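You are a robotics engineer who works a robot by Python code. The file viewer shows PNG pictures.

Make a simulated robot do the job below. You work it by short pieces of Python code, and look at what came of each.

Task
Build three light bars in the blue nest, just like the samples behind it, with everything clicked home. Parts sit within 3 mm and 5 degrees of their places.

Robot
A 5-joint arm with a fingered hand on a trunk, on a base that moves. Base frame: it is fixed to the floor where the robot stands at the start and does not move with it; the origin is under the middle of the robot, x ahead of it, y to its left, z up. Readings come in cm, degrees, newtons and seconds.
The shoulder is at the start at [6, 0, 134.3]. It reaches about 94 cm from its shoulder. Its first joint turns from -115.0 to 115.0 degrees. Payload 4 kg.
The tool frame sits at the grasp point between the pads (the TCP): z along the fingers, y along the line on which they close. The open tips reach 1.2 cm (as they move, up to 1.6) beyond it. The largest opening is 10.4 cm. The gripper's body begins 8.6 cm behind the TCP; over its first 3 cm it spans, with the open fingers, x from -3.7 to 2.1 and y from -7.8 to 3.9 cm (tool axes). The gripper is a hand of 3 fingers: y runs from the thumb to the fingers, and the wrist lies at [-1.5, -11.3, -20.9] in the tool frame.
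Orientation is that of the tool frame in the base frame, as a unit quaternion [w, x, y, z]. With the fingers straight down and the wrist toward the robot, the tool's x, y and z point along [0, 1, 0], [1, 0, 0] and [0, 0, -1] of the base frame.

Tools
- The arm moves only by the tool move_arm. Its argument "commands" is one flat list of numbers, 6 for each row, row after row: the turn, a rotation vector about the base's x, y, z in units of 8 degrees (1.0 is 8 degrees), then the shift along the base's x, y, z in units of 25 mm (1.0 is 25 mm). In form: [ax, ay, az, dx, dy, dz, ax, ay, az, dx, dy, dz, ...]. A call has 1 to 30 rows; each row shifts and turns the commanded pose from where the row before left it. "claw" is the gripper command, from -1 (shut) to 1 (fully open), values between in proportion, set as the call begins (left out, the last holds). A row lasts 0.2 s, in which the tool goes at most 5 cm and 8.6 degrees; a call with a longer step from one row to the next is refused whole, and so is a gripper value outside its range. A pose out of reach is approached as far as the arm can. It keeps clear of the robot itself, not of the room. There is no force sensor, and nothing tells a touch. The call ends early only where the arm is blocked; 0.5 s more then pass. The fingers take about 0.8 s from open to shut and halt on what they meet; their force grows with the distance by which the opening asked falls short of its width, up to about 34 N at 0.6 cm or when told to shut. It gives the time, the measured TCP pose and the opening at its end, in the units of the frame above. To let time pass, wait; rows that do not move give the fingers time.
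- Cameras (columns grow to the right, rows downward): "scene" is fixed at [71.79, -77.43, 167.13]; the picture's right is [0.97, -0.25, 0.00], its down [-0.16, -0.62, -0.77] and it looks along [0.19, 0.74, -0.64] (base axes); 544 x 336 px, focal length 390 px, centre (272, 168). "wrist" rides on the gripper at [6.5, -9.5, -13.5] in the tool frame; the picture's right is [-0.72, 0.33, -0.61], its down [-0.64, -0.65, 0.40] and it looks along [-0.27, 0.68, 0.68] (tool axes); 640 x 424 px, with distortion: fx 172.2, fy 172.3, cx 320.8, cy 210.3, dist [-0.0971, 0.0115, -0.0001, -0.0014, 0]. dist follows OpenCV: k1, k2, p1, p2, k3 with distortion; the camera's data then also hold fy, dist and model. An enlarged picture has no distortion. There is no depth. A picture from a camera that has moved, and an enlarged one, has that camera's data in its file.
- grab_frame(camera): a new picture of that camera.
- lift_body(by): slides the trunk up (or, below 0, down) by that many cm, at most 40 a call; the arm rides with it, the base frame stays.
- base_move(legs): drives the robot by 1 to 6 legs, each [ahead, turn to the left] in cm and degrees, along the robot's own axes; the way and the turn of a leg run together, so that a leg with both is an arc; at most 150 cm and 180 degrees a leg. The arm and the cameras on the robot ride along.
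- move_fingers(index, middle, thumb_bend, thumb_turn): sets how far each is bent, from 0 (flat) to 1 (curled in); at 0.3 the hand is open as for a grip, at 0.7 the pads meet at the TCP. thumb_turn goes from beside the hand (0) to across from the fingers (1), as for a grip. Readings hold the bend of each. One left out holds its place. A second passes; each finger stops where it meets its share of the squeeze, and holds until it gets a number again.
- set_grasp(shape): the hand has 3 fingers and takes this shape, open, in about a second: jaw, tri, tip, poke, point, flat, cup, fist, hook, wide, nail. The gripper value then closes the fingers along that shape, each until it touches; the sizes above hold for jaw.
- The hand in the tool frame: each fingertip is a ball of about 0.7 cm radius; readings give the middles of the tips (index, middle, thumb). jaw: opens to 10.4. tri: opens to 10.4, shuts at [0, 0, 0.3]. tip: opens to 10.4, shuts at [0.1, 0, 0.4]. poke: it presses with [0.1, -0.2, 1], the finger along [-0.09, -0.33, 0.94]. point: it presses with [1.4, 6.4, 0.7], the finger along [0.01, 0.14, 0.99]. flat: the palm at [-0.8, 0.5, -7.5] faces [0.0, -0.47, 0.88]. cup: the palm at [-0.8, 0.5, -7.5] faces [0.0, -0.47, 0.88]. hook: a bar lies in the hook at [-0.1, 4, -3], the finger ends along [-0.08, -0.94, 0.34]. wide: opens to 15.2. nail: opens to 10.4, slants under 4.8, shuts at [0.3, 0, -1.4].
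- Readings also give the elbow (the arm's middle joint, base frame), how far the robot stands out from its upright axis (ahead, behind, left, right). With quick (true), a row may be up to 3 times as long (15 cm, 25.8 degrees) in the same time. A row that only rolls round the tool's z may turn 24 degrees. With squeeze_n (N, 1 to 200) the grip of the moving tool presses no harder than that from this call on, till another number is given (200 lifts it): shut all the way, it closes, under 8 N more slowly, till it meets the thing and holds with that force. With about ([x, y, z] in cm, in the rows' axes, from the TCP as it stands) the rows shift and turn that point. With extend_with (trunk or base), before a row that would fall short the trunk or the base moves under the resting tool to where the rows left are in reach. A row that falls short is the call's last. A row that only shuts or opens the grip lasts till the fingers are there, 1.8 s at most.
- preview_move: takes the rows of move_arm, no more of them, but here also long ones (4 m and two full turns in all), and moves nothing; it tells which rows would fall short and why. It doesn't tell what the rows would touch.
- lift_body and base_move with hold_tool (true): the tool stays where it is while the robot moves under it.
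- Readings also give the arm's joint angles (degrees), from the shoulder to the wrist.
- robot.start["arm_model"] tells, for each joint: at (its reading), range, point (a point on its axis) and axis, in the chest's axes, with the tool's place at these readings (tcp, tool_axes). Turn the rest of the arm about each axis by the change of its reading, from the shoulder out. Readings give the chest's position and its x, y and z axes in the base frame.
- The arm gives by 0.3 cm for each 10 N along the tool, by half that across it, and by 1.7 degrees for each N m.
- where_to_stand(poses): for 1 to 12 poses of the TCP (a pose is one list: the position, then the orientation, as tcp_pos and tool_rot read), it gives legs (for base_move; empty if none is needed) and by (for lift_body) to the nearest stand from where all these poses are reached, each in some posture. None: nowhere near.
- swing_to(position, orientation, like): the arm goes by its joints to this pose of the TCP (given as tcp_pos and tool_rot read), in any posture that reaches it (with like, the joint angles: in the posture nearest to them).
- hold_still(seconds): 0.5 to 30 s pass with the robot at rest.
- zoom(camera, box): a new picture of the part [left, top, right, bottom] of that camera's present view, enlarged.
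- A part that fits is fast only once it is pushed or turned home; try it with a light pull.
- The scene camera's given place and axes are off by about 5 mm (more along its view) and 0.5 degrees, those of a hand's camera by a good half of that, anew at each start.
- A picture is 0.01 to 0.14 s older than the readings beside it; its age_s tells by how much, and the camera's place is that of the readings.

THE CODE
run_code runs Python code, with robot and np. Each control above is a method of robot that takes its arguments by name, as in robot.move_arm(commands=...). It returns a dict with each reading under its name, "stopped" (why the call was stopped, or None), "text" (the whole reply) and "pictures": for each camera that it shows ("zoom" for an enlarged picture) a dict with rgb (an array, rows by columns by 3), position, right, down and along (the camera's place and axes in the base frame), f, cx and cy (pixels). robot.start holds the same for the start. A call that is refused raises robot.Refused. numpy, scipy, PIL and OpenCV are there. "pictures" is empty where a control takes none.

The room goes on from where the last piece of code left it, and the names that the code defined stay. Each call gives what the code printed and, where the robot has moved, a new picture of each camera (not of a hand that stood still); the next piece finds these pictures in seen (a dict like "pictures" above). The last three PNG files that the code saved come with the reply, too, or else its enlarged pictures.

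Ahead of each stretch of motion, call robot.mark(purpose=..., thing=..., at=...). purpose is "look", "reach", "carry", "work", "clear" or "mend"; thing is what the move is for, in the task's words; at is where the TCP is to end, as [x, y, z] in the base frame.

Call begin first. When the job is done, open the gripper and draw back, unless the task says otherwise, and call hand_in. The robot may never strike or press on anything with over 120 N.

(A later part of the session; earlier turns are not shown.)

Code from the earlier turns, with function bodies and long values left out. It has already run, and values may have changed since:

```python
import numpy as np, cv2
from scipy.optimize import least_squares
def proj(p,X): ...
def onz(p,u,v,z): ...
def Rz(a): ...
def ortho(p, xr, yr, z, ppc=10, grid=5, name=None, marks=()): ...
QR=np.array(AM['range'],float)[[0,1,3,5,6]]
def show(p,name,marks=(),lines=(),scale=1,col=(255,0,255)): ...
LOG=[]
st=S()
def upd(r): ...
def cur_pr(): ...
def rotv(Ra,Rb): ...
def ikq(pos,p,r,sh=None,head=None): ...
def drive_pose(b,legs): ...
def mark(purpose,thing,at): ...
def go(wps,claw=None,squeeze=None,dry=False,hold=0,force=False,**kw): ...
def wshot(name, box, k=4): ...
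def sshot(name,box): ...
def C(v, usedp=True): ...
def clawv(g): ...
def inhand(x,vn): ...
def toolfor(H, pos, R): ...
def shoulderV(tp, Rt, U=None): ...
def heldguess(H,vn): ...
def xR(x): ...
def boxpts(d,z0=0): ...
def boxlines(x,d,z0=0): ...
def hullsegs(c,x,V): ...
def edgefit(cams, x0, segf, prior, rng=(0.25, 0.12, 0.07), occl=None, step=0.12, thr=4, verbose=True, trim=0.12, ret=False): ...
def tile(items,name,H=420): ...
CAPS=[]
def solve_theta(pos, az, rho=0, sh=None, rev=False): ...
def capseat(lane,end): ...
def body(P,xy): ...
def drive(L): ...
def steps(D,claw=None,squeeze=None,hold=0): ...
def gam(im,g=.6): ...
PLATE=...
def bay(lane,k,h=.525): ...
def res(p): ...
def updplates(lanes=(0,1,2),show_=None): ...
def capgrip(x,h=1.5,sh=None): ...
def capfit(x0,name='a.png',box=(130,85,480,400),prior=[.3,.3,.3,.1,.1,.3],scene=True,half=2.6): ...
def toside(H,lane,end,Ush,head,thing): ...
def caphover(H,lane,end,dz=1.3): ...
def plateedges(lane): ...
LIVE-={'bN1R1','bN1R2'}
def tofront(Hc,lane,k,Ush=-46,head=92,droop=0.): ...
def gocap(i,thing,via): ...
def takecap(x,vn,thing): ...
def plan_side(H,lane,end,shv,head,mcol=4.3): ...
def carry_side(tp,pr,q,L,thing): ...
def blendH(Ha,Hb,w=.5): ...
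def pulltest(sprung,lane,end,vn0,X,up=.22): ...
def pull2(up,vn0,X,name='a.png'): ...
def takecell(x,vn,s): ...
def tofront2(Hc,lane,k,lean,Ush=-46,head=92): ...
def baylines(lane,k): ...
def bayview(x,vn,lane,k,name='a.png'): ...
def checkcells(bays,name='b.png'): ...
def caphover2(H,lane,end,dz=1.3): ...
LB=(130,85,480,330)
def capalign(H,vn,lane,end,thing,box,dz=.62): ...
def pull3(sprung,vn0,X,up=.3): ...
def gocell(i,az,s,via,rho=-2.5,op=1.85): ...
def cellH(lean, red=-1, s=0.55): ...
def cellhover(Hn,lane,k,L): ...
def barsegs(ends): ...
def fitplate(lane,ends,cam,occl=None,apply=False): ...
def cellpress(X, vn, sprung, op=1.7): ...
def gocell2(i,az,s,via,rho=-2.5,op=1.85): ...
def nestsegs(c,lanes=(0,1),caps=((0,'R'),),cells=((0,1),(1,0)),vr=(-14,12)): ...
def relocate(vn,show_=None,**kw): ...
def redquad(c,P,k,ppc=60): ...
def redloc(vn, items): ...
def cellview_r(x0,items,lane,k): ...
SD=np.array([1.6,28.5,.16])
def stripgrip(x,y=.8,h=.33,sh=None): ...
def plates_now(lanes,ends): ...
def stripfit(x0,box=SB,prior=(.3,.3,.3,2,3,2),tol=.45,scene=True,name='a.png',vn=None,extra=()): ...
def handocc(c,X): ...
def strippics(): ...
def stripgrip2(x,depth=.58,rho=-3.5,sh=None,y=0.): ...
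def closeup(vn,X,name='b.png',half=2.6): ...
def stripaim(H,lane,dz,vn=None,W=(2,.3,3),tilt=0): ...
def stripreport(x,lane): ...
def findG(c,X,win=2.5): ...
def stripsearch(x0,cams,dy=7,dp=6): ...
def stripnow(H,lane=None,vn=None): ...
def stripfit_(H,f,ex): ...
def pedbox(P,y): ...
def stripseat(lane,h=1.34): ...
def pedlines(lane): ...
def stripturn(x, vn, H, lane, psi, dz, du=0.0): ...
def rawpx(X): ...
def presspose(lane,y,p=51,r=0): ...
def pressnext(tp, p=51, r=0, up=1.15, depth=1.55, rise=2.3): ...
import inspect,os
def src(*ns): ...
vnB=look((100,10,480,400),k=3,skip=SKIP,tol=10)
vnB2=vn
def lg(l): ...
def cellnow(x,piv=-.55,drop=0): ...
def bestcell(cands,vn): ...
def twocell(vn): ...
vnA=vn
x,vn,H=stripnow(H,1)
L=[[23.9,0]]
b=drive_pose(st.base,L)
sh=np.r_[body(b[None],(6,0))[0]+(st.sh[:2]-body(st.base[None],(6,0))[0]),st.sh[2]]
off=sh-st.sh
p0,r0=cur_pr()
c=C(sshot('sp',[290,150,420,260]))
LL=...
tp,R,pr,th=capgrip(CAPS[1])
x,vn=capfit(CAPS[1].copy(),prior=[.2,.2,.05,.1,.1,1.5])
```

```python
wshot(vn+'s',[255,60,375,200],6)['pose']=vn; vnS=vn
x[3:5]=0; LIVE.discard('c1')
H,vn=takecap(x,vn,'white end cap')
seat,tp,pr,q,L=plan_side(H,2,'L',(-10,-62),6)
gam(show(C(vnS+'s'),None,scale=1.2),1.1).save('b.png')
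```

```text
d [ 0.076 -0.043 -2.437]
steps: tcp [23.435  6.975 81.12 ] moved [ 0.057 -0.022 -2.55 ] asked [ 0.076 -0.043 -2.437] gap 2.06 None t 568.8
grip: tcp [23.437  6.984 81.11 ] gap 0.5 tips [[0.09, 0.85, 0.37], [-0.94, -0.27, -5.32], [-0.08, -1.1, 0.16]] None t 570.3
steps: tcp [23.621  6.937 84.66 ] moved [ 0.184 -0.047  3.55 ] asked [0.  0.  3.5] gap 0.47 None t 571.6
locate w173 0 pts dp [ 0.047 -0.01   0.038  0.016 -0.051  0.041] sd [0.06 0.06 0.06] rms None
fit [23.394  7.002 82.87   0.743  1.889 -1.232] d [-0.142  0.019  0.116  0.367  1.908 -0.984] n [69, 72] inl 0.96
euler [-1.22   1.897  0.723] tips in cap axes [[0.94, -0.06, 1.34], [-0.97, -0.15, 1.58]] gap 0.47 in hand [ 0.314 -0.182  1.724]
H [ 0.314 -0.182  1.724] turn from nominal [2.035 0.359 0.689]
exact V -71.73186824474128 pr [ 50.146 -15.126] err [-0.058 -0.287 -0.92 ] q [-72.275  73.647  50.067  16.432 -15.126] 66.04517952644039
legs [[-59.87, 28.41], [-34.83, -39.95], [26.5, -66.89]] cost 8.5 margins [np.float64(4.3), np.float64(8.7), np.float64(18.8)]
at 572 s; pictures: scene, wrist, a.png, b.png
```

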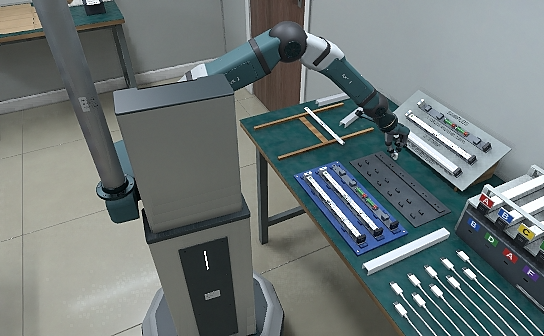

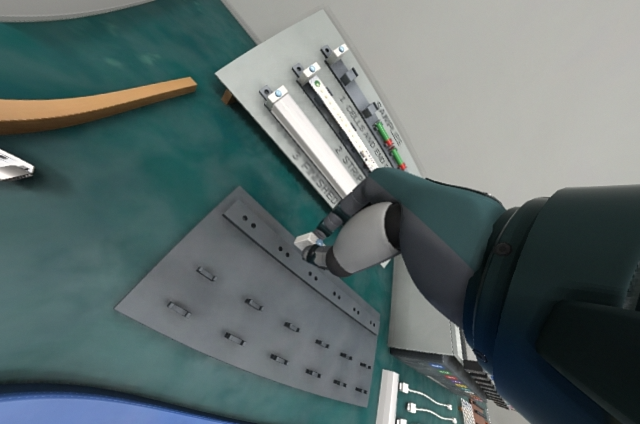

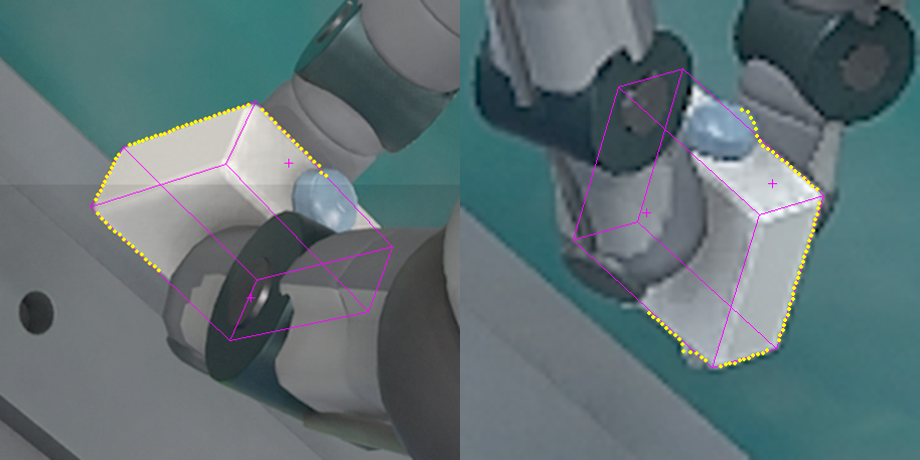

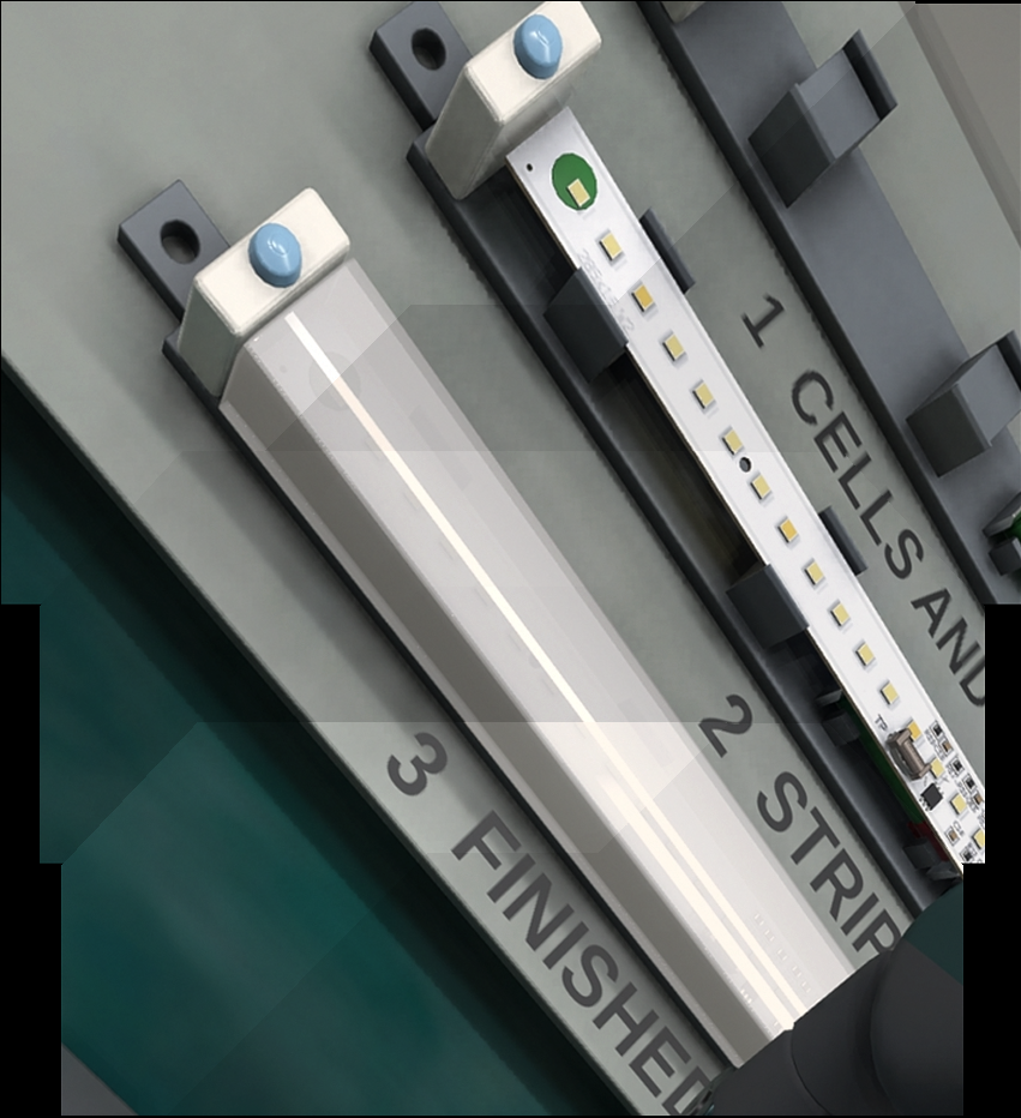

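```python
seat,tp,pr,q,L=plan_side(H,2,'L',(-10,-63),6)
carry_side(tp,pr,q,L,'white end cap')
SKIP=['n2','g0','g1','g2','c0','c1','bN0T']
caphover2(H,2,'L')
x,vn=capfit(lambda v: heldguess(H,v),box=LB,prior=[.2,.2,.2,4,4,3]); H2=inhand(x,vn); print('x-seat',x[:3]-seat,'dH',H2[0]-H[0],rotv(H2[1],H[1]))
```

```text
exact V -71.73186824474128 pr [ 50.146 -15.074] err [-0.051 -0.254 -0.814] q [-72.421  76.21   44.799  19.137 -15.074] 67.01301988001295
legs [[-64.33, 28.11], [-31.05, -41.61], [26.43, -64.93]] cost 8.5 margins [np.float64(4.2), np.float64(8.7), np.float64(18.8)]
go 35 rows: tcp [-87.956  36.687  89.04 ] err [-0.13  -0.166  0.04 ] [0.038 0.134 0.113] gap 0.46 stop None
["joints allow a turn about the tool's z of: [0.0, 0.0]"]
drive: base [-15.921 -64.441   6.23 ] err [ 0.047 -0.819  0.23 ] sh [ -9.972 -63.616 112.419] t 588.2 None []
aim [ 5.184 13.852 82.587] [ 50.146 -15.033] turn left [-0.045 -0.229 -0.734]
go 11 rows: tcp [ 5.299 13.902 82.62 ] err [0.116 0.051 0.033] [-0.    -0.323  0.252] gap 0.51 stop None
["joints allow a turn about the tool's z of: [0.0, 0.0]"]
locate w174 2 pts dp [ 0.035  0.024 -0.002  0.022  0.014  0.05 ] sd [0.028 0.032 0.046] rms 0.12
fit [ 5.197 13.833 80.76   2.107  0.913 89.265] d [-0.142  0.135 -0.112  0.842  2.498 -0.408] n [61, 31] inl 0.97
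euler [89.263 -0.749  1.931] tips in cap axes [[0.78, 0.05, 1.45], [-0.99, -0.0, 1.46]] gap 0.51 in hand [ 0.473 -0.048  1.815]
x-seat [0.036 0.107 1.23 ] dH [0.159 0.133 0.091] [-0.777  2.473  0.629]
at 591 s; pictures: scene, wrist, a.png
```

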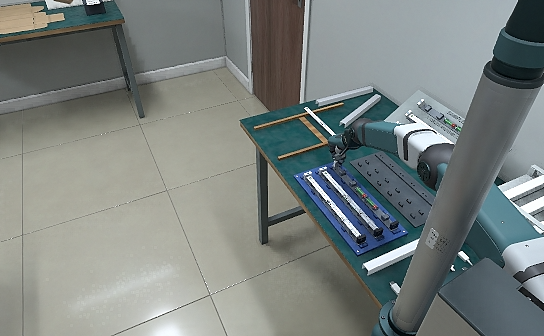

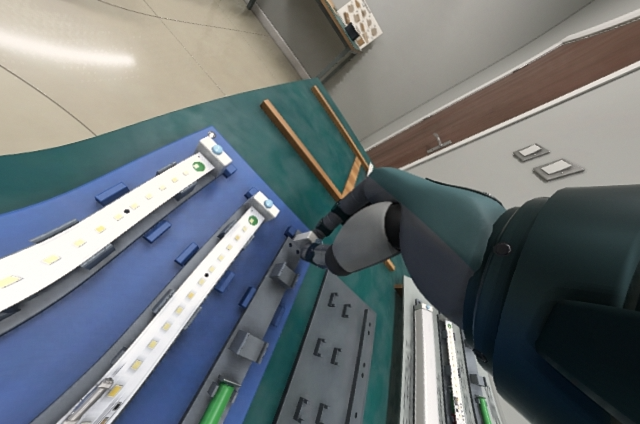

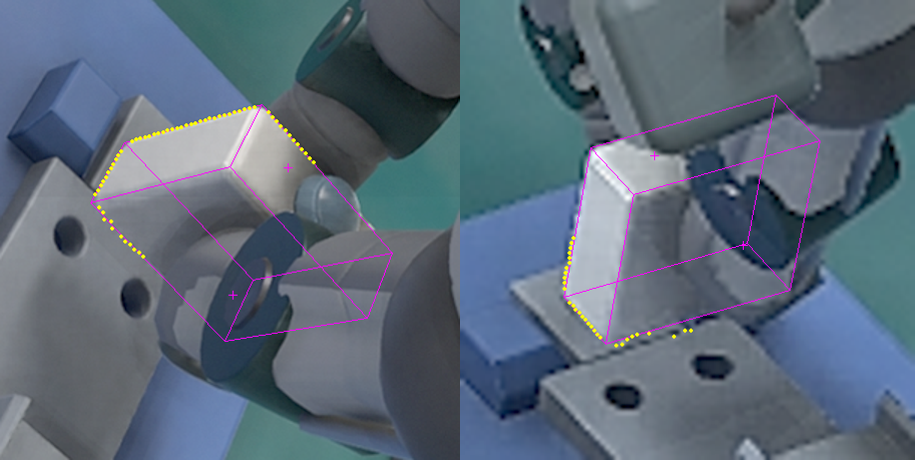

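```python
H=blendH(H,H2,.8)
x,vn=capalign(H,vn,2,'L','white end cap',LB,dz=.62)
```

```text
aim [ 5.248 13.765 81.999] [ 50.384 -17.503] turn left [0.058 0.277 0.881]
go 1 rows: tcp [ 5.244 13.73  82.09 ] err [ 0.047 -0.113  0.101] [ 0.107  0.259 -0.282] gap 0.51 stop None
["joints allow a turn about the tool's z of: [0.0, 0.0]"]
locate w175 1 pts dp [ 0.095  0.067  0.06  -0.011  0.02   0.001] sd [0.031 0.038 0.051] rms 0.29
fit [ 5.088 13.823 80.224  0.333  1.082 91.325] d [ 0.001  0.05  -0.072 -0.668  0.378  0.471] n [62, 34] inl 0.98
euler [91.332  0.465  0.904] tips in cap axes [[0.74, 0.07, 1.51], [-1.03, 0.03, 1.5]] gap 0.51 in hand [ 0.452 -0.027  1.869]
x-seat [-0.074  0.096  0.694]
at 592 s; pictures: scene, wrist, a.png
```

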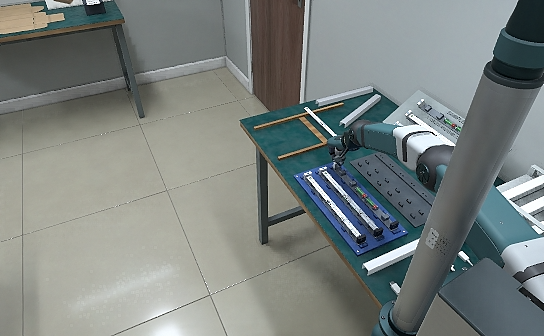

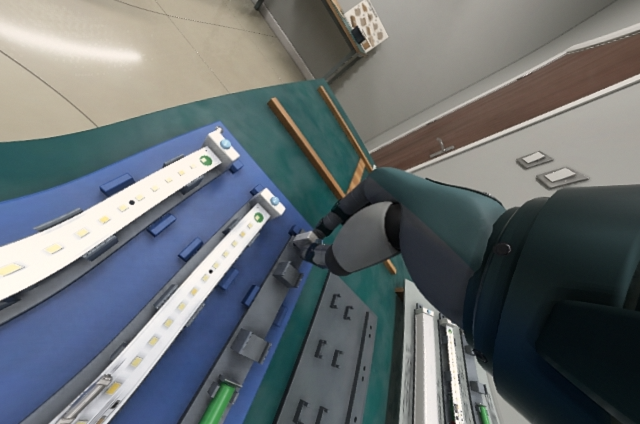

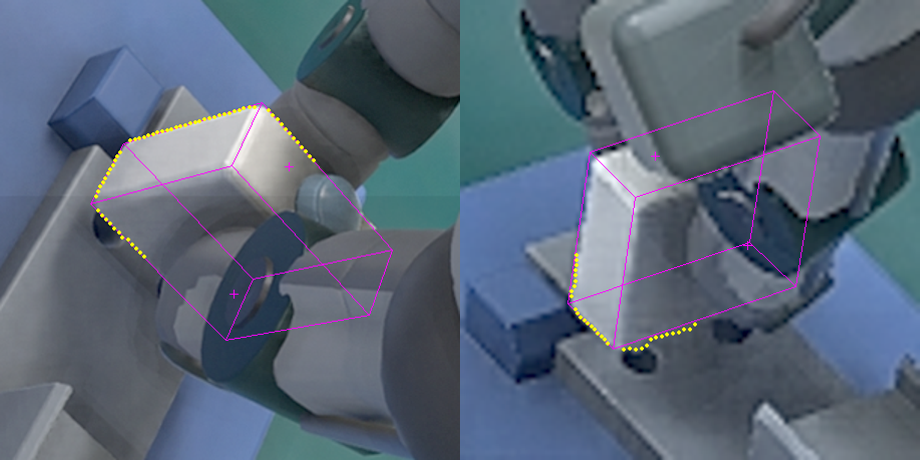

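```python
SKIP=['n2','g0','g1','g2','c0','c1','bN0T','bN2L1','bN2L2']
H=blendH(H,inhand(x,vn),.5)
steps([(.04,-.05,-.12),(0,0,-.2),(0,0,-.18)],hold=1)
x,vn=capfit(lambda v: heldguess(H,v),box=LB,prior=[.15,.15,.15,2,2,2]); print('x-seat',x[:3]-seat)
```

```text
steps: tcp [ 5.293 13.771 81.54 ] moved [ 0.049  0.041 -0.55 ] asked [ 0.04 -0.05 -0.5 ] gap 0.53 None t 592.5
locate w176 0 pts dp [ 0.045 -0.056  0.016  0.     0.048  0.006] sd [0.06 0.06 0.06] rms None
fit [ 5.133 13.781 79.705  0.216 -0.16  91.258] d [-0.022 -0.038  0.066  0.4   -0.64   0.278] n [61, 31] inl 1.00
euler [91.258 -0.239  0.033] tips in cap axes [[0.82, 0.03, 1.4], [-0.95, -0.01, 1.41]] gap 0.53 in hand [ 0.458 -0.086  1.763]
x-seat [-0.029  0.054  0.175]
at 593 s; pictures: scene, wrist, a.png
```

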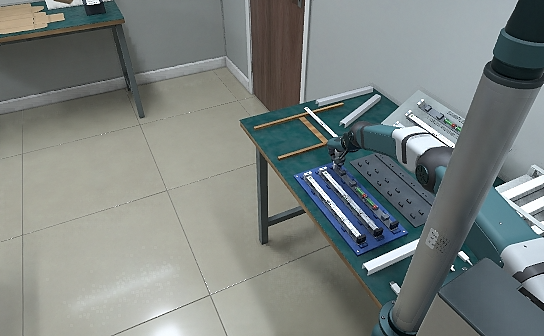

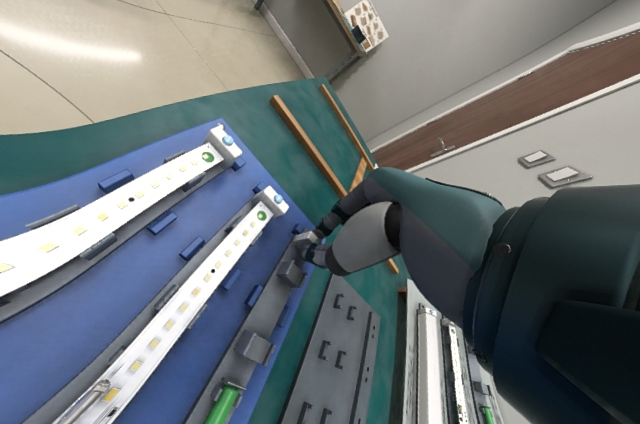

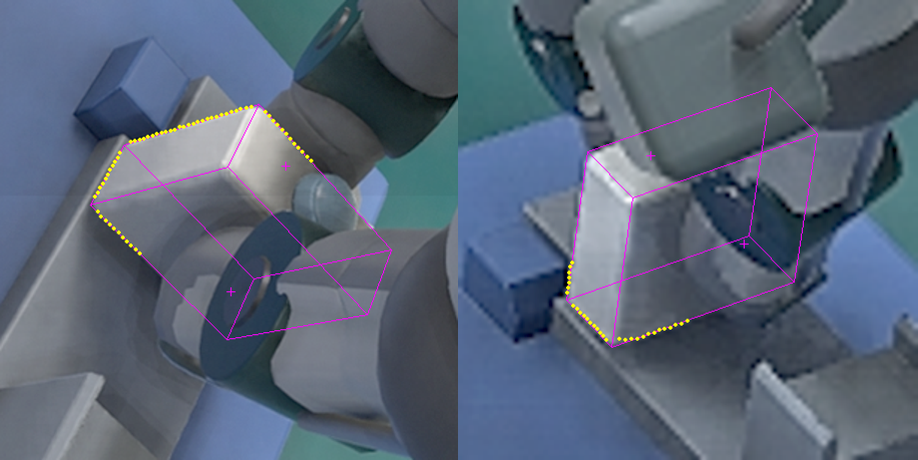

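```python
z0=st.p[2]
steps([(.01,-.03,-.3),(0,0,-.35),(0,0,-.35),(0,0,-.3)],claw=-1,squeeze=32,hold=2)
x,vn=capfit(lambda v: heldguess(H,v),box=LB,prior=[.15,.15,.25,2,2,2]); spr=st.p[2]-(z0-1.3); print('x-seat',x[:3]-seat,'sprung',spr)
```

```text
steps: tcp [ 5.28  13.702 81.2  ] moved [-0.014 -0.069 -0.34 ] asked [ 0.01 -0.03 -1.3 ] gap 0.31 None t 593.9
locate w177 0 pts dp [ 0.094 -0.045 -0.03   0.027  0.086 -0.109] sd [0.06 0.06 0.06] rms None
fit [ 5.148 13.733 79.475 -0.135  3.843 91.806] d [ 0.053 -0.024  0.13  -2.929  1.73   0.82 ] n [65, 24] inl 0.85
euler [91.888  2.482  2.392] tips in cap axes [[0.68, -0.03, 1.41], [-1.04, 0.02, 1.46]] gap 0.31 in hand [ 0.371 -0.073  1.714]
x-seat [-0.013  0.006 -0.055] sprung 0.9599999999999937
at 594 s; pictures: scene, wrist, a.png
```

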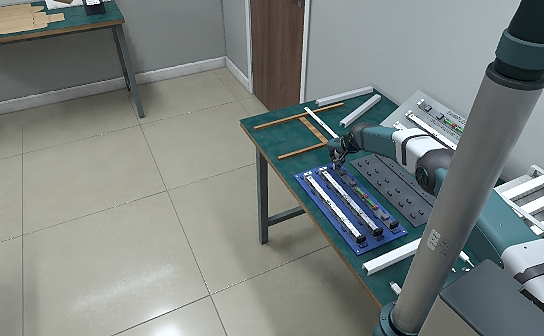

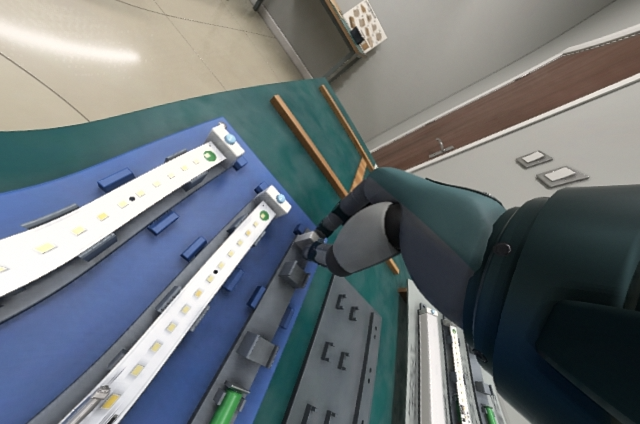

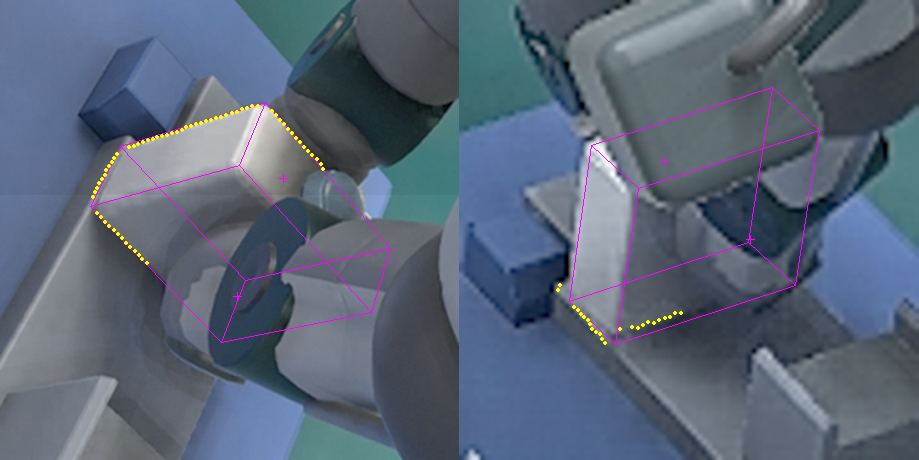

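```python
pull3(1.0,vn,seat,.4)
```

```text
steps: tcp [ 5.295 13.832 81.66 ] moved [0.016 0.129 0.46 ] asked [0.  0.  1.4] gap 0.41 None t 595.1
at 595 s; pictures: scene, wrist, a.png, b.png
```

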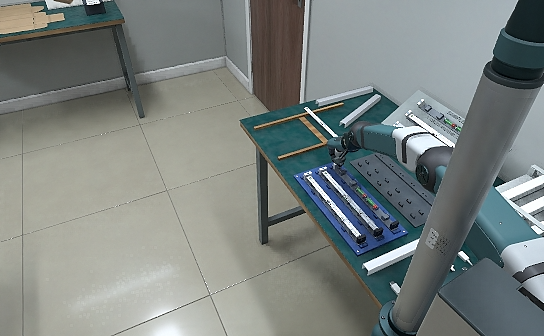

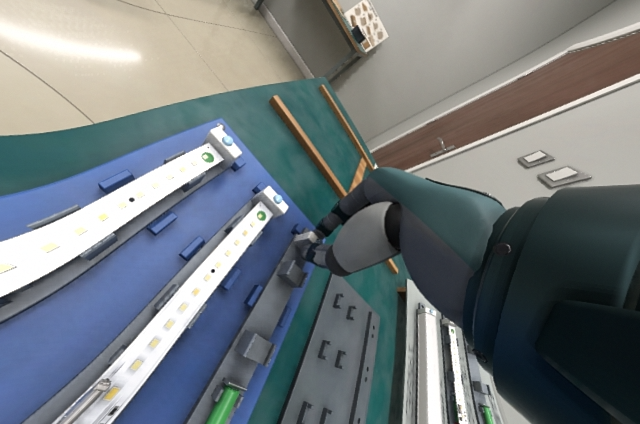

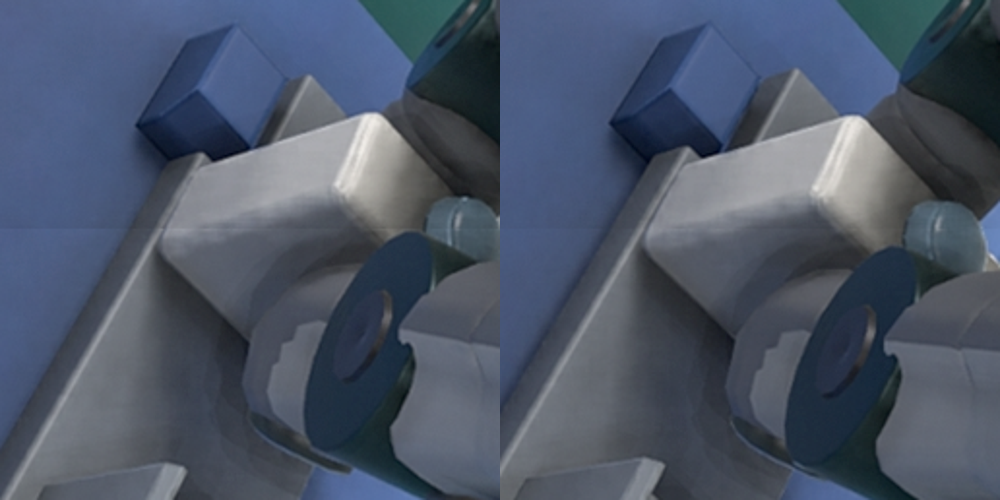

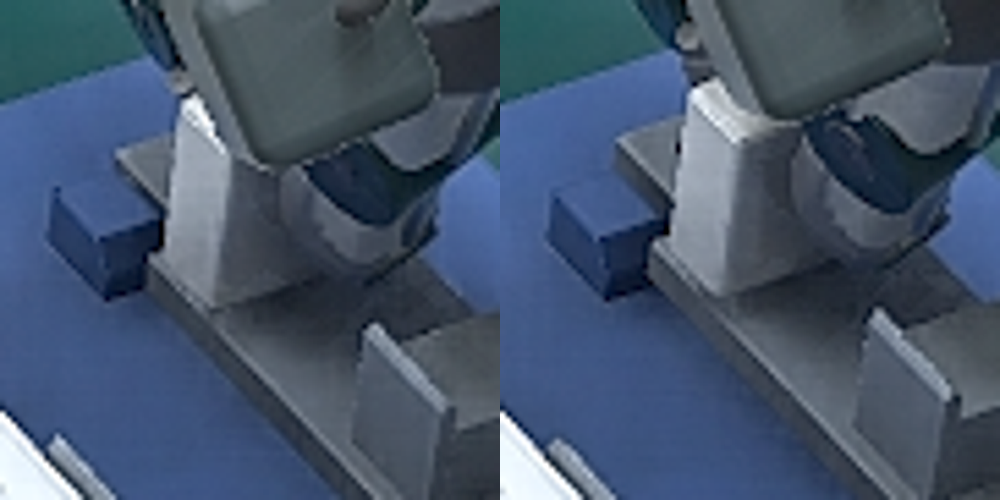

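```python
steps([(0,-.04,-.2),(0,0,-.17)],hold=1)
mark('clear','white end cap',st.p+[0,0,5])
steps([(0,0,0)],claw=clawv(1.5),squeeze=34,hold=1)
for k in('bN2L1','bN2L2'): LIVE.discard(k)
c=C(vnB+'c'); print(c['rgb'].shape)
gam(show(c,None,scale=1.3),1.0).save('a.png')
c=C(vnB2+'c'); print(c['rgb'].shape); gam(show(c,None,scale=1.0),1.0).save('b.png')
c=C(vnA+'c'); print(c['rgb'].shape); gam(show(c,None,scale=1.1),1.0).save('c.png')
```

```text
steps: tcp [ 5.287 13.844 81.38 ] moved [-0.008  0.012 -0.28 ] asked [ 0.   -0.04 -0.37] gap 0.51 None t 595.9
steps: tcp [ 5.25  13.861 81.2  ] moved [-0.037  0.018 -0.18 ] asked [0 0 0] gap 1.67 None t 597.4
(926, 1148, 3)
(625, 1160, 3)
(919, 894, 3)
at 597 s; pictures: scene, wrist, a.png, b.png, c.png
```

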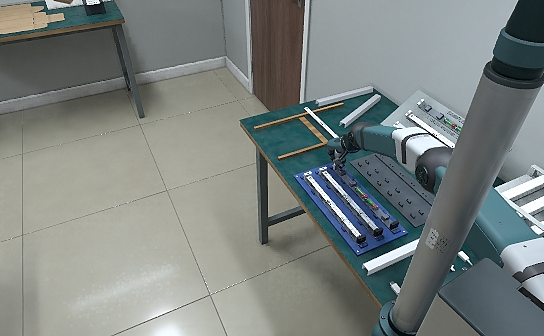

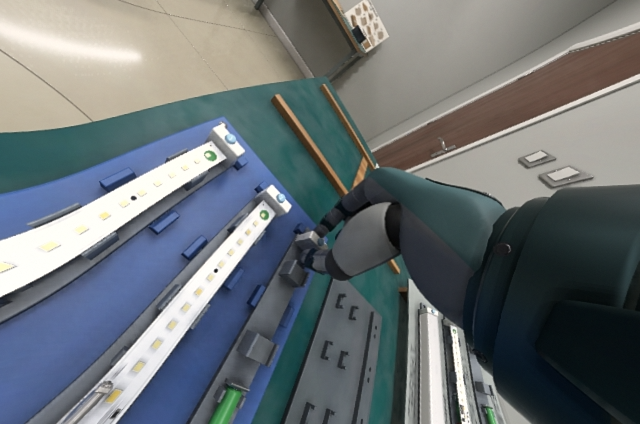

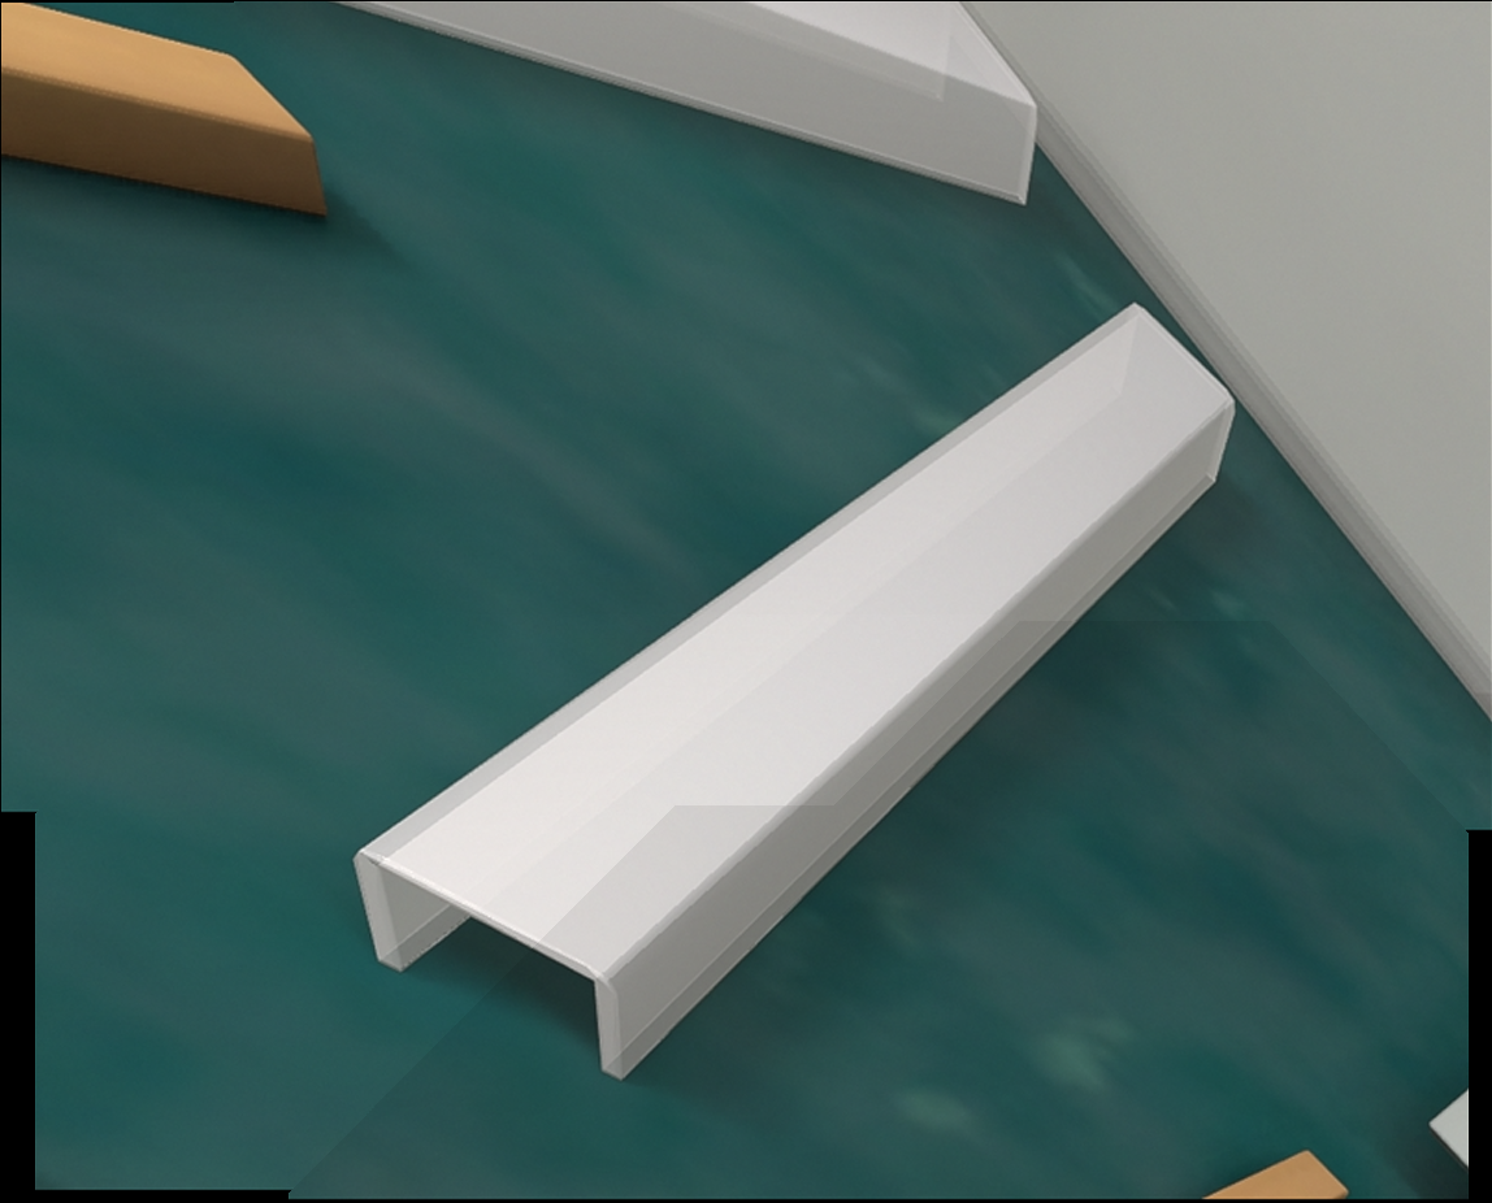

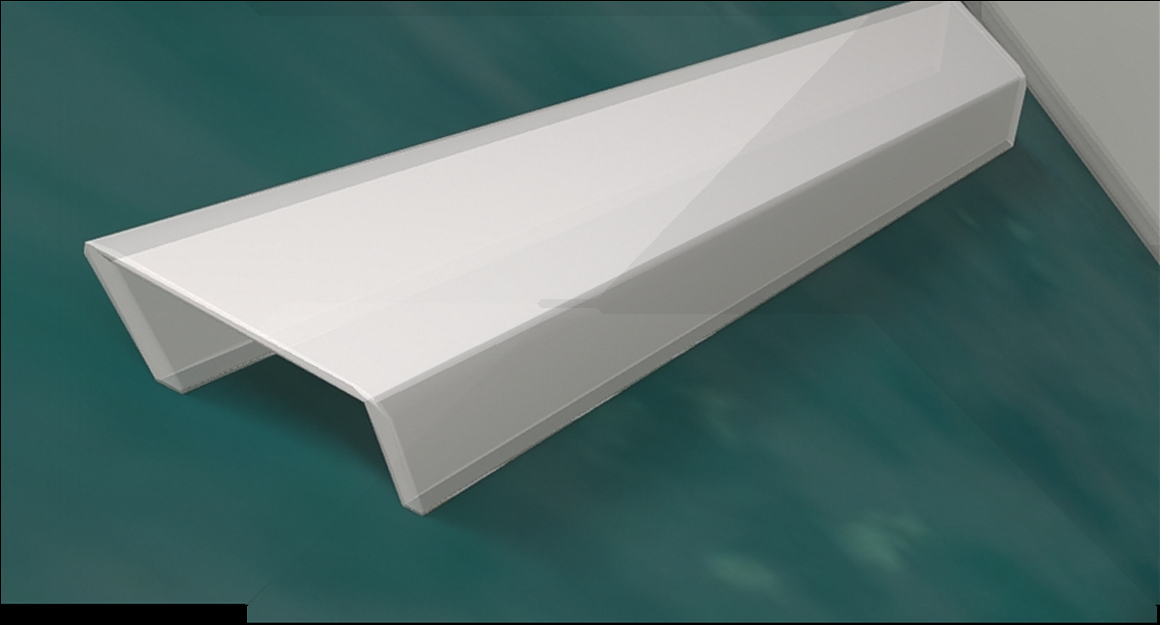

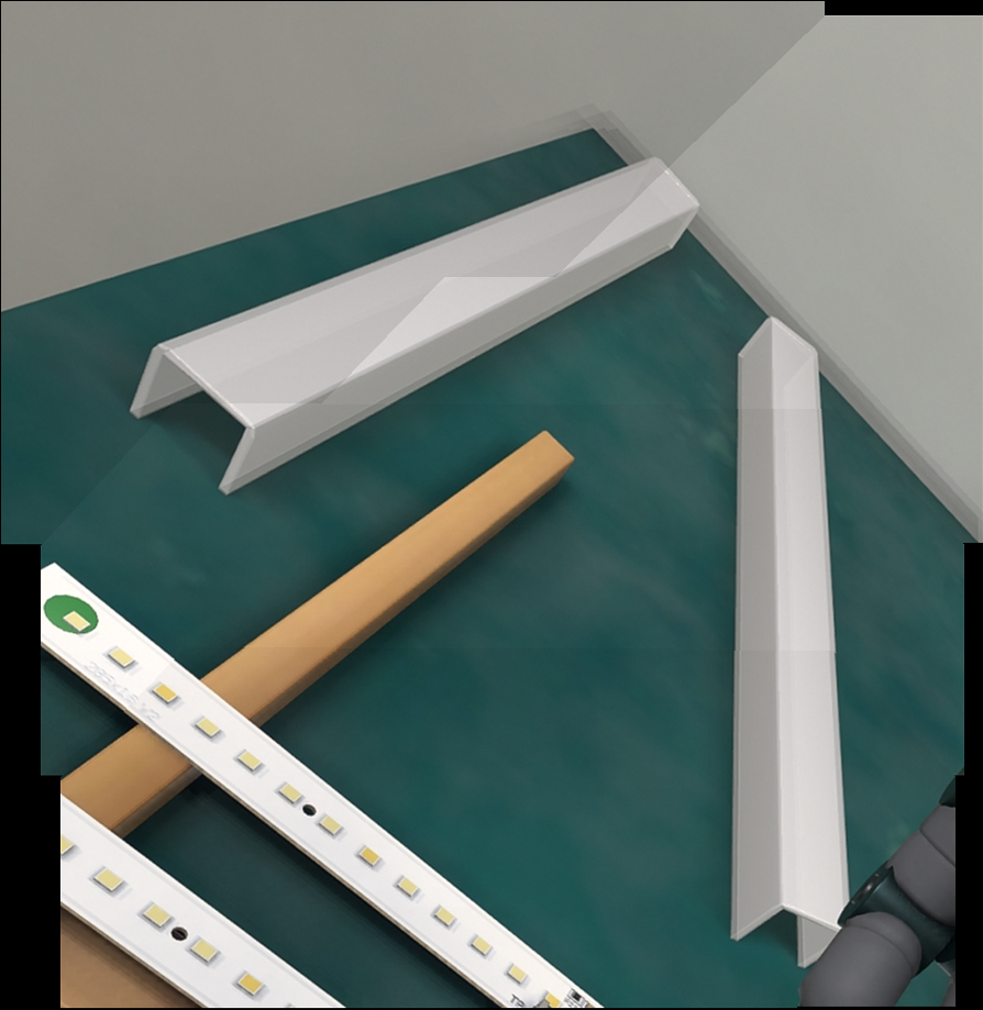

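```python
O=[]
def ao(v,s,items):
    for k,uv in items: O.append((C(v),k,(np.array(uv,float)+.5)/s-.5))
# key: (side x, end y, top z, inner)
ao(vnB+'c',1.3,[((-1,-1,1,0),(353,854)),((-1,-1,0,0),(378,961)),((-1,-1,0,1),(401,971)),((1,-1,0,1),(603,1070)),((1,-1,0,0),(621,1080)),((1,-1,1,0),(612,980)),((-1,1,1,0),(1136,301)),((1,1,1,0),(1236,402)),((1,1,0,0),(1215,483))])
ao(vnB2+'c',1.,[((-1,-1,1,0),(81,241)),((-1,-1,0,0),(157,381)),((-1,-1,0,1),(182,393)),((1,-1,0,1),(403,505)),((1,-1,0,0),(423,515)),((1,-1,1,0),(378,401)),((1,1,1,0),(1027,76)),((1,1,0,0),(1013,146))])
ao(vnA+'c',1.1,[((-1,-1,0,0),(732,940)),((-1,-1,1,0),(781,904)),((-1,1,1,0),(772,315)),((-1,1,0,0),(738,353)),((1,1,1,0),(818,353))])
def cpt(p,k): return p[:3]+Rz(p[3])@[k[0]*(p[4]/2-k[3]*p[7]),k[1]*p[5]/2,k[2]*p[6]]
s=least_squares(lambda p:np.concatenate([proj(c,cpt(p,k))-uv for c,k,uv in O]),[36,42,78.1,-68,2.6,28.7,2,.2]); print(s.x,np.sqrt(np.mean(s.fun**2)),np.sqrt(np.diag(np.linalg.inv(s.jac.T@s.jac)))*1.2)
pB=s.x; CD=[pB[4],pB[5],pB[6]]
xB=np.r_[pB[:3],0,0,pB[3]]
cs=C('sA0'); gam(show(cs,None,[],boxlines(xB,CD),scale=2.2),.9).save('a.png')
```

```text
[ 35.551  41.453  78.036 -66.632   2.53   28.803   2.112   0.183] 1.954444778710389 [0.021 0.016 0.017 0.026 0.008 0.039 0.012 0.007]
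at 597 s; pictures: a.png
```

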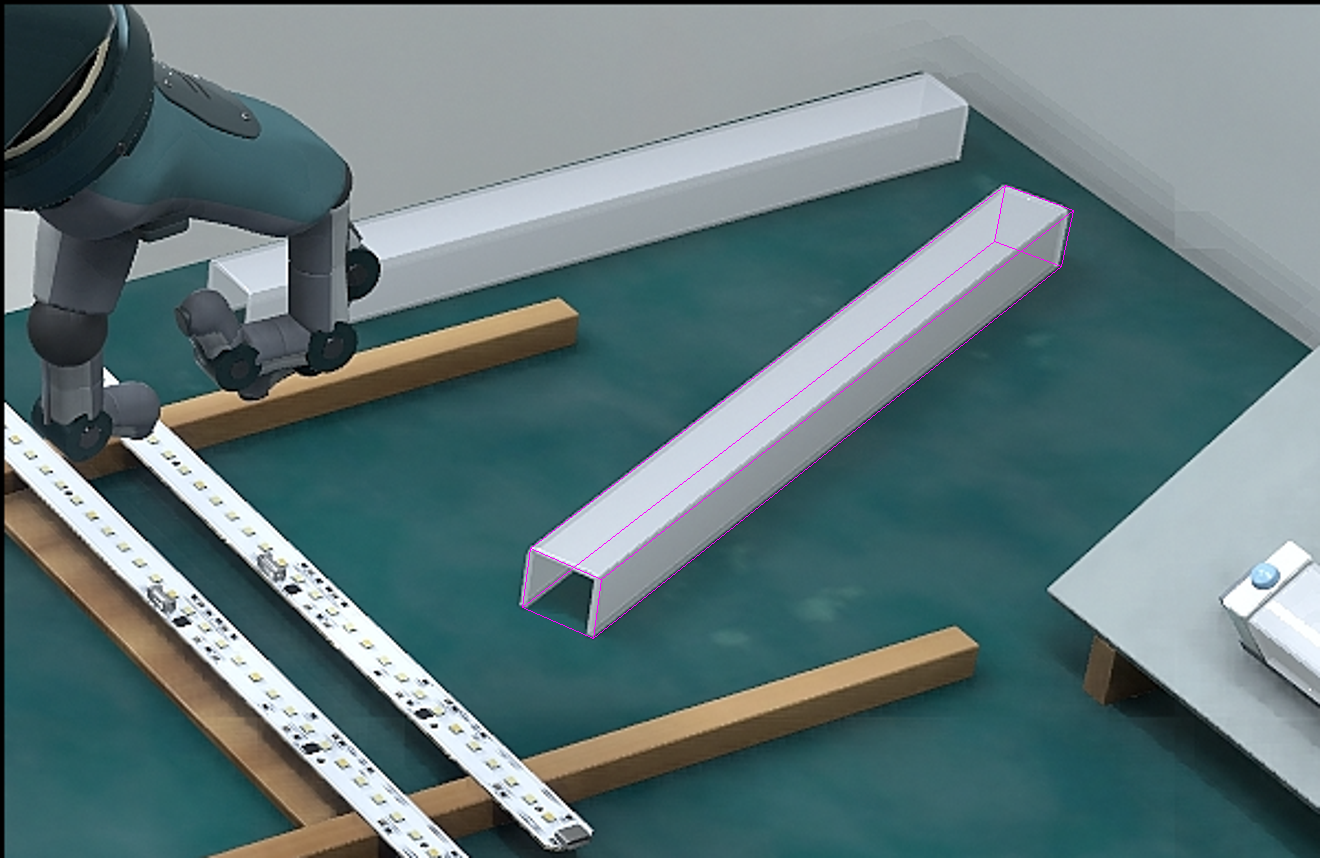

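```python
CD=[2.53,28.78,2.1]; CV_=boxpts(CD)
covseg=lambda c,x: hullsegs(c,x,CV_)
def covinit(c,uvs,z):
    a,b=[onz(c,*u,z) for u in uvs]; return a,b
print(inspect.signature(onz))
s0=C('s0'); 
uvC=proj(s0,np.array([[4.5,-25,79]])); print(uvC,s0['f'],s0['rgb'].shape)
a=ortho(s0,(-14,22),(-31,-19),80.2,30,2,None); b=ortho(s0,(18,54),(49,61),80.2,30,2,None); tile([a,b],'a.png',1080)
```

```text
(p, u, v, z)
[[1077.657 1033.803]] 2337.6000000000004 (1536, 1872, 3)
at 597 s; pictures: a.png
```

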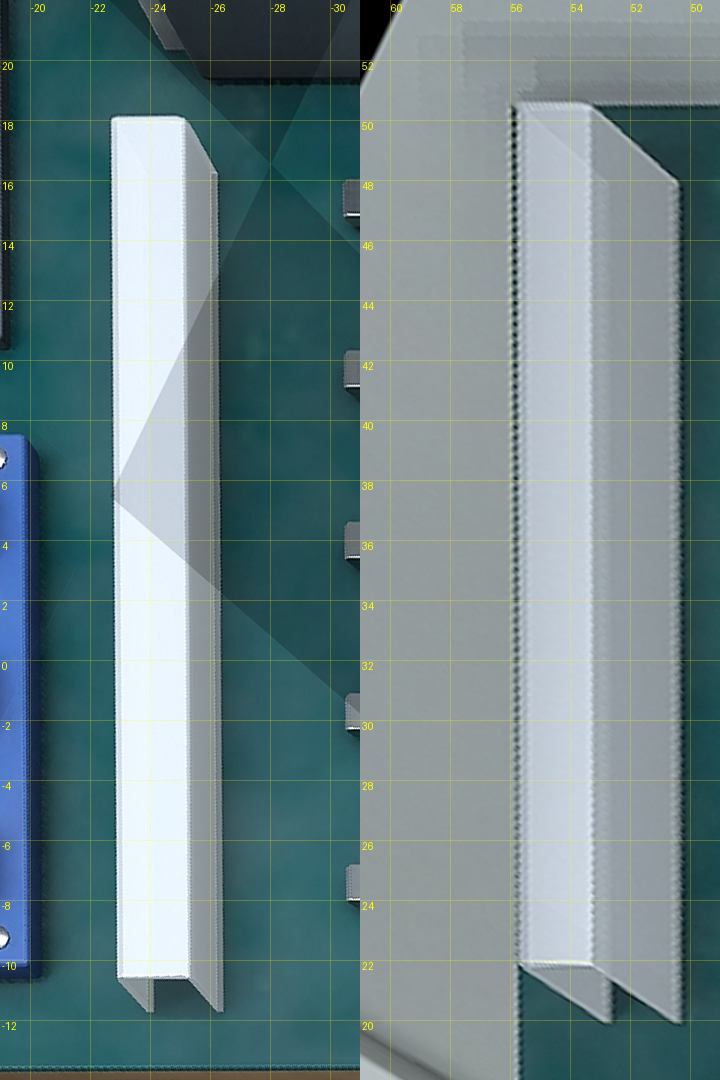

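```python
CD=[2.53,28.74,2.1]; CV_=boxpts(CD)
xC=edgefit([s0],np.r_[3.8,-24.0,78.08,0,0,90.4],covseg,[.5,.5,.02,.02,.02,1],thr=3,step=.2)
xA=edgefit([s0],np.r_[36.2,54.5,78.05,0,0,-89.8],covseg,[.5,.5,.02,.02,.02,1],thr=2,step=.2)
xB[2]=78.05
for l in LOG:
    if l['shape']=='jaw' and 1.9<l['finger_gap']<4.6: print(round(l['clock']),l['finger_gap'],l['fingertips'],end='; ')
print(); print(st.r['stands out'])
for az in(90.4,):
    th,R,pr,e=solve_theta(xC[:3]+[0,0,1.8],xC[5]); print(th,pr,ikq(xC[:3]+[0,0,1.8],*pr))
```

```text
fit [  3.746 -24.04   78.078  -0.     -0.002  90.408] d [-0.054 -0.04  -0.002  0.001 -0.002  0.008] n [328] inl 0.97
fit [ 36.252  54.557  78.042  -0.002  -0.002 -89.813] d [ 0.052  0.057 -0.008 -0.002  0.    -0.013] n [327] inl 0.98
17 3.42 [[0.6, 2.46, 0.36], [-1.1, 2.52, 0.4], [-0.05, -2.57, 0.29]]; 18 3.42 [[0.63, 2.48, 0.41], [-1.01, 2.44, 0.32], [0.07, -2.61, 0.33]]; 20 2.03 [[0.65, 1.65, 0.41], [-1.12, 1.68, 0.33], [-0.01, -1.86, 0.35]]; 26 3.64 [[0.53, 2.51, 0.34], [-1.06, 2.52, 0.38], [0.04, -2.63, 0.26]]; 27 3.55 [[0.53, 2.51, 0.34], [-1.06, 2.52, 0.38], [0.03, -2.57, 0.31]]; 30 3.55 [[0.53, 2.51, 0.34], [-1.06, 2.52, 0.38], [0.03, -2.57, 0.31]]; 31 3.13 [[0.6, 2.27, 0.45], [-1.07, 2.13, 0.42], [-0.13, -2.39, 0.3]]; 32 2.1 [[0.62, 1.15, 0.17], [-1.08, 1.49, 0.23], [0.13, -1.33, 0.13]]; 40 3.54 [[0.64, 2.46, 0.4], [-1.06, 2.46, 0.43], [-0.06, -2.66, 0.33]]; 41 3.56 [[0.64, 2.46, 0.4], [-1.06, 2.46, 0.43], [-0.06, -2.66, 0.33]]; 44 3.56 [[0.64, 2.46, 0.4], [-1.06, 2.46, 0.43], [-0.06, -2.66, 0.33]]; 45 3.56 [[0.64, 2.46, 0.4], [-1.06, 2.46, 0.43], [-0.06, -2.66, 0.33]]; 47 2.13 [[0.65, 1.61, 0.43], [-1.1, 1.75, 0.3], [-0.05, -1.99, 0.23]]; 48 2.1 [[0.65, 1.61, 0.43], [-1.1, 1.75, 0.3], [-0.05, -1.99, 0.23]]; 50 2.1 [[0.65, 1.61, 0.43], [-1.1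, 1.75, 0.3], [-0.05, -1.99, 0.23]]; 51 2.1 [[0.65, 1.61, 0.43], [-1.1, 1.75, 0.3], [-0.05, -1.99, 0.23]]; 52 2.1 [[0.65, 1.61, 0.43], [-1.1, 1.75, 0.3], [-0.05, -1.99, 0.23]]; 53 3.46 [[0.52, 2.59, 0.31], [-1.05, 2.55, 0.46], [-0.05, -2.58, 0.3]]; 55 2.85 [[0.59, 2.17, 0.5], [-1.08, 2.23, 0.37], [-0.03, -2.3, 0.34]]; 56 2.85 [[0.59, 2.17, 0.5], [-1.08, 2.23, 0.37], [-0.03, -2.3, 0.34]]; 92 2.46 [[0.58, 2.04, 0.47], [-1.13, 2.04, 0.4], [0.02, -1.78, 0.24]]; 94 2.47 [[0.56, 1.89, 0.45], [-1.09, 1.99, 0.38], [0.03, -1.89, 0.36]]; 382 2.7 [[0.63, 1.57, 0.25], [-1.11, 2.03, 0.31], [0.13, -1.4, 0.0]]; 383 2.15 [[0.56, 1.93, 0.35], [-1.13, 1.9, 0.43], [-0.04, -2.09, 0.28]]; 384 2.15 [[0.56, 1.93, 0.35], [-1.13, 1.9, 0.43], [-0.04, -2.09, 0.28]]; 392 4.21 [[0.63, 2.94, 0.49], [-1.15, 2.86, 0.37], [0.0, -2.96, 0.32]]; 393 4.21 [[0.63, 2.94, 0.49], [-1.15, 2.86, 0.37], [0.0, -2.96, 0.32]]; 394 4.21 [[0.63, 2.94, 0.49], [-1.15, 2.86, 0.37], [0.0, -2.96, 0.32]]; 
[32.2, 28.6, 79.6, 32.6]
15.307923972854653 [ 50.38  -24.467] (array([-64.866,  40.296, 137.686, -37.602, -24.467]), np.float64(32.050029220976725))
at 597 s; pictures: none, as the robot has not moved
```

```python
JM=np.array([-.12,-.05,.35])
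def covgrip(x,h=1.15,sh=None,y=0.):
    P=x[:3]+xR(x)@[0,y,h]; th,R,pr,e=solve_theta(P,x[5],0,sh=sh); tp=P-R@JM; th,R,pr,e=solve_theta(tp,x[5],0,sh=sh); return P-R@JM,R,pr,th
tp,R,pr,th=covgrip(xC); print(tp,pr,th,ikq(tp,*pr),QR.T)
p0,r0=cur_pr()
mark('reach','cover',tp)
go([(st.p+[0,0,1.5],p0,r0,1.2),(st.p+[0,-.3,5],p0,r0),(tp+[0,2,7],*pr),(tp+[0,0,5.5],*pr,2)],v=4.8,w=8.3,blend=2.5,acc=1.3)
upd(robot.set_grasp(shape='jaw'))
go([(tp+[0,0,3.0],*pr,1.2)],claw=clawv(4.0),squeeze=34,v=1.5,hold=2)
print(plates_now((0,1,2),{0:'RL',1:'RL',2:'RL'}))
```

```text
[  3.539 -23.992  79.534] [ 50.455 -24.129] 15.079639401229855 (array([-65.125,  40.964, 137.449, -37.958, -24.129]), np.float64(32.178025328234355)) [[-112.  -18.    2. -115. -172.]
 [ 112.  155.  147.  115.  172.]]
go 13 rows: tcp [  3.627 -24.216  84.96 ] err [ 0.089 -0.224 -0.074] [-0.172 -0.159 -0.005] gap 1.7 stop None
["joints allow a turn about the tool's z of: [0.0, 0.0]"]
go 3 rows: tcp [  3.396 -23.996  82.68 ] err [-0.143 -0.005  0.146] [-0.177 -0.044  0.105] gap 3.76 stop None
["joints allow a turn about the tool's z of: [0.0, 0.0]"]
0 [-0.023  0.016  0.     0.    -0.     0.006]
1 [-0.027  0.008 -0.     0.     0.     0.094]
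2 [ 0.037  0.011  0.     0.    -0.     0.272]
{0: array([-6.387, -1.188, 79.523,  0.   , -0.   ,  0.247]), 1: array([-0.536, -1.255, 79.532,  0.   ,  0.   ,  0.34 ]), 2: array([ 5.254, -1.153, 79.53 ,  0.   , -0.   ,  0.49 ])}
at 604 s; pictures: scene, wrist, 2854_zoom.png, 2855_zoom.png, 2856_zoom.png
```

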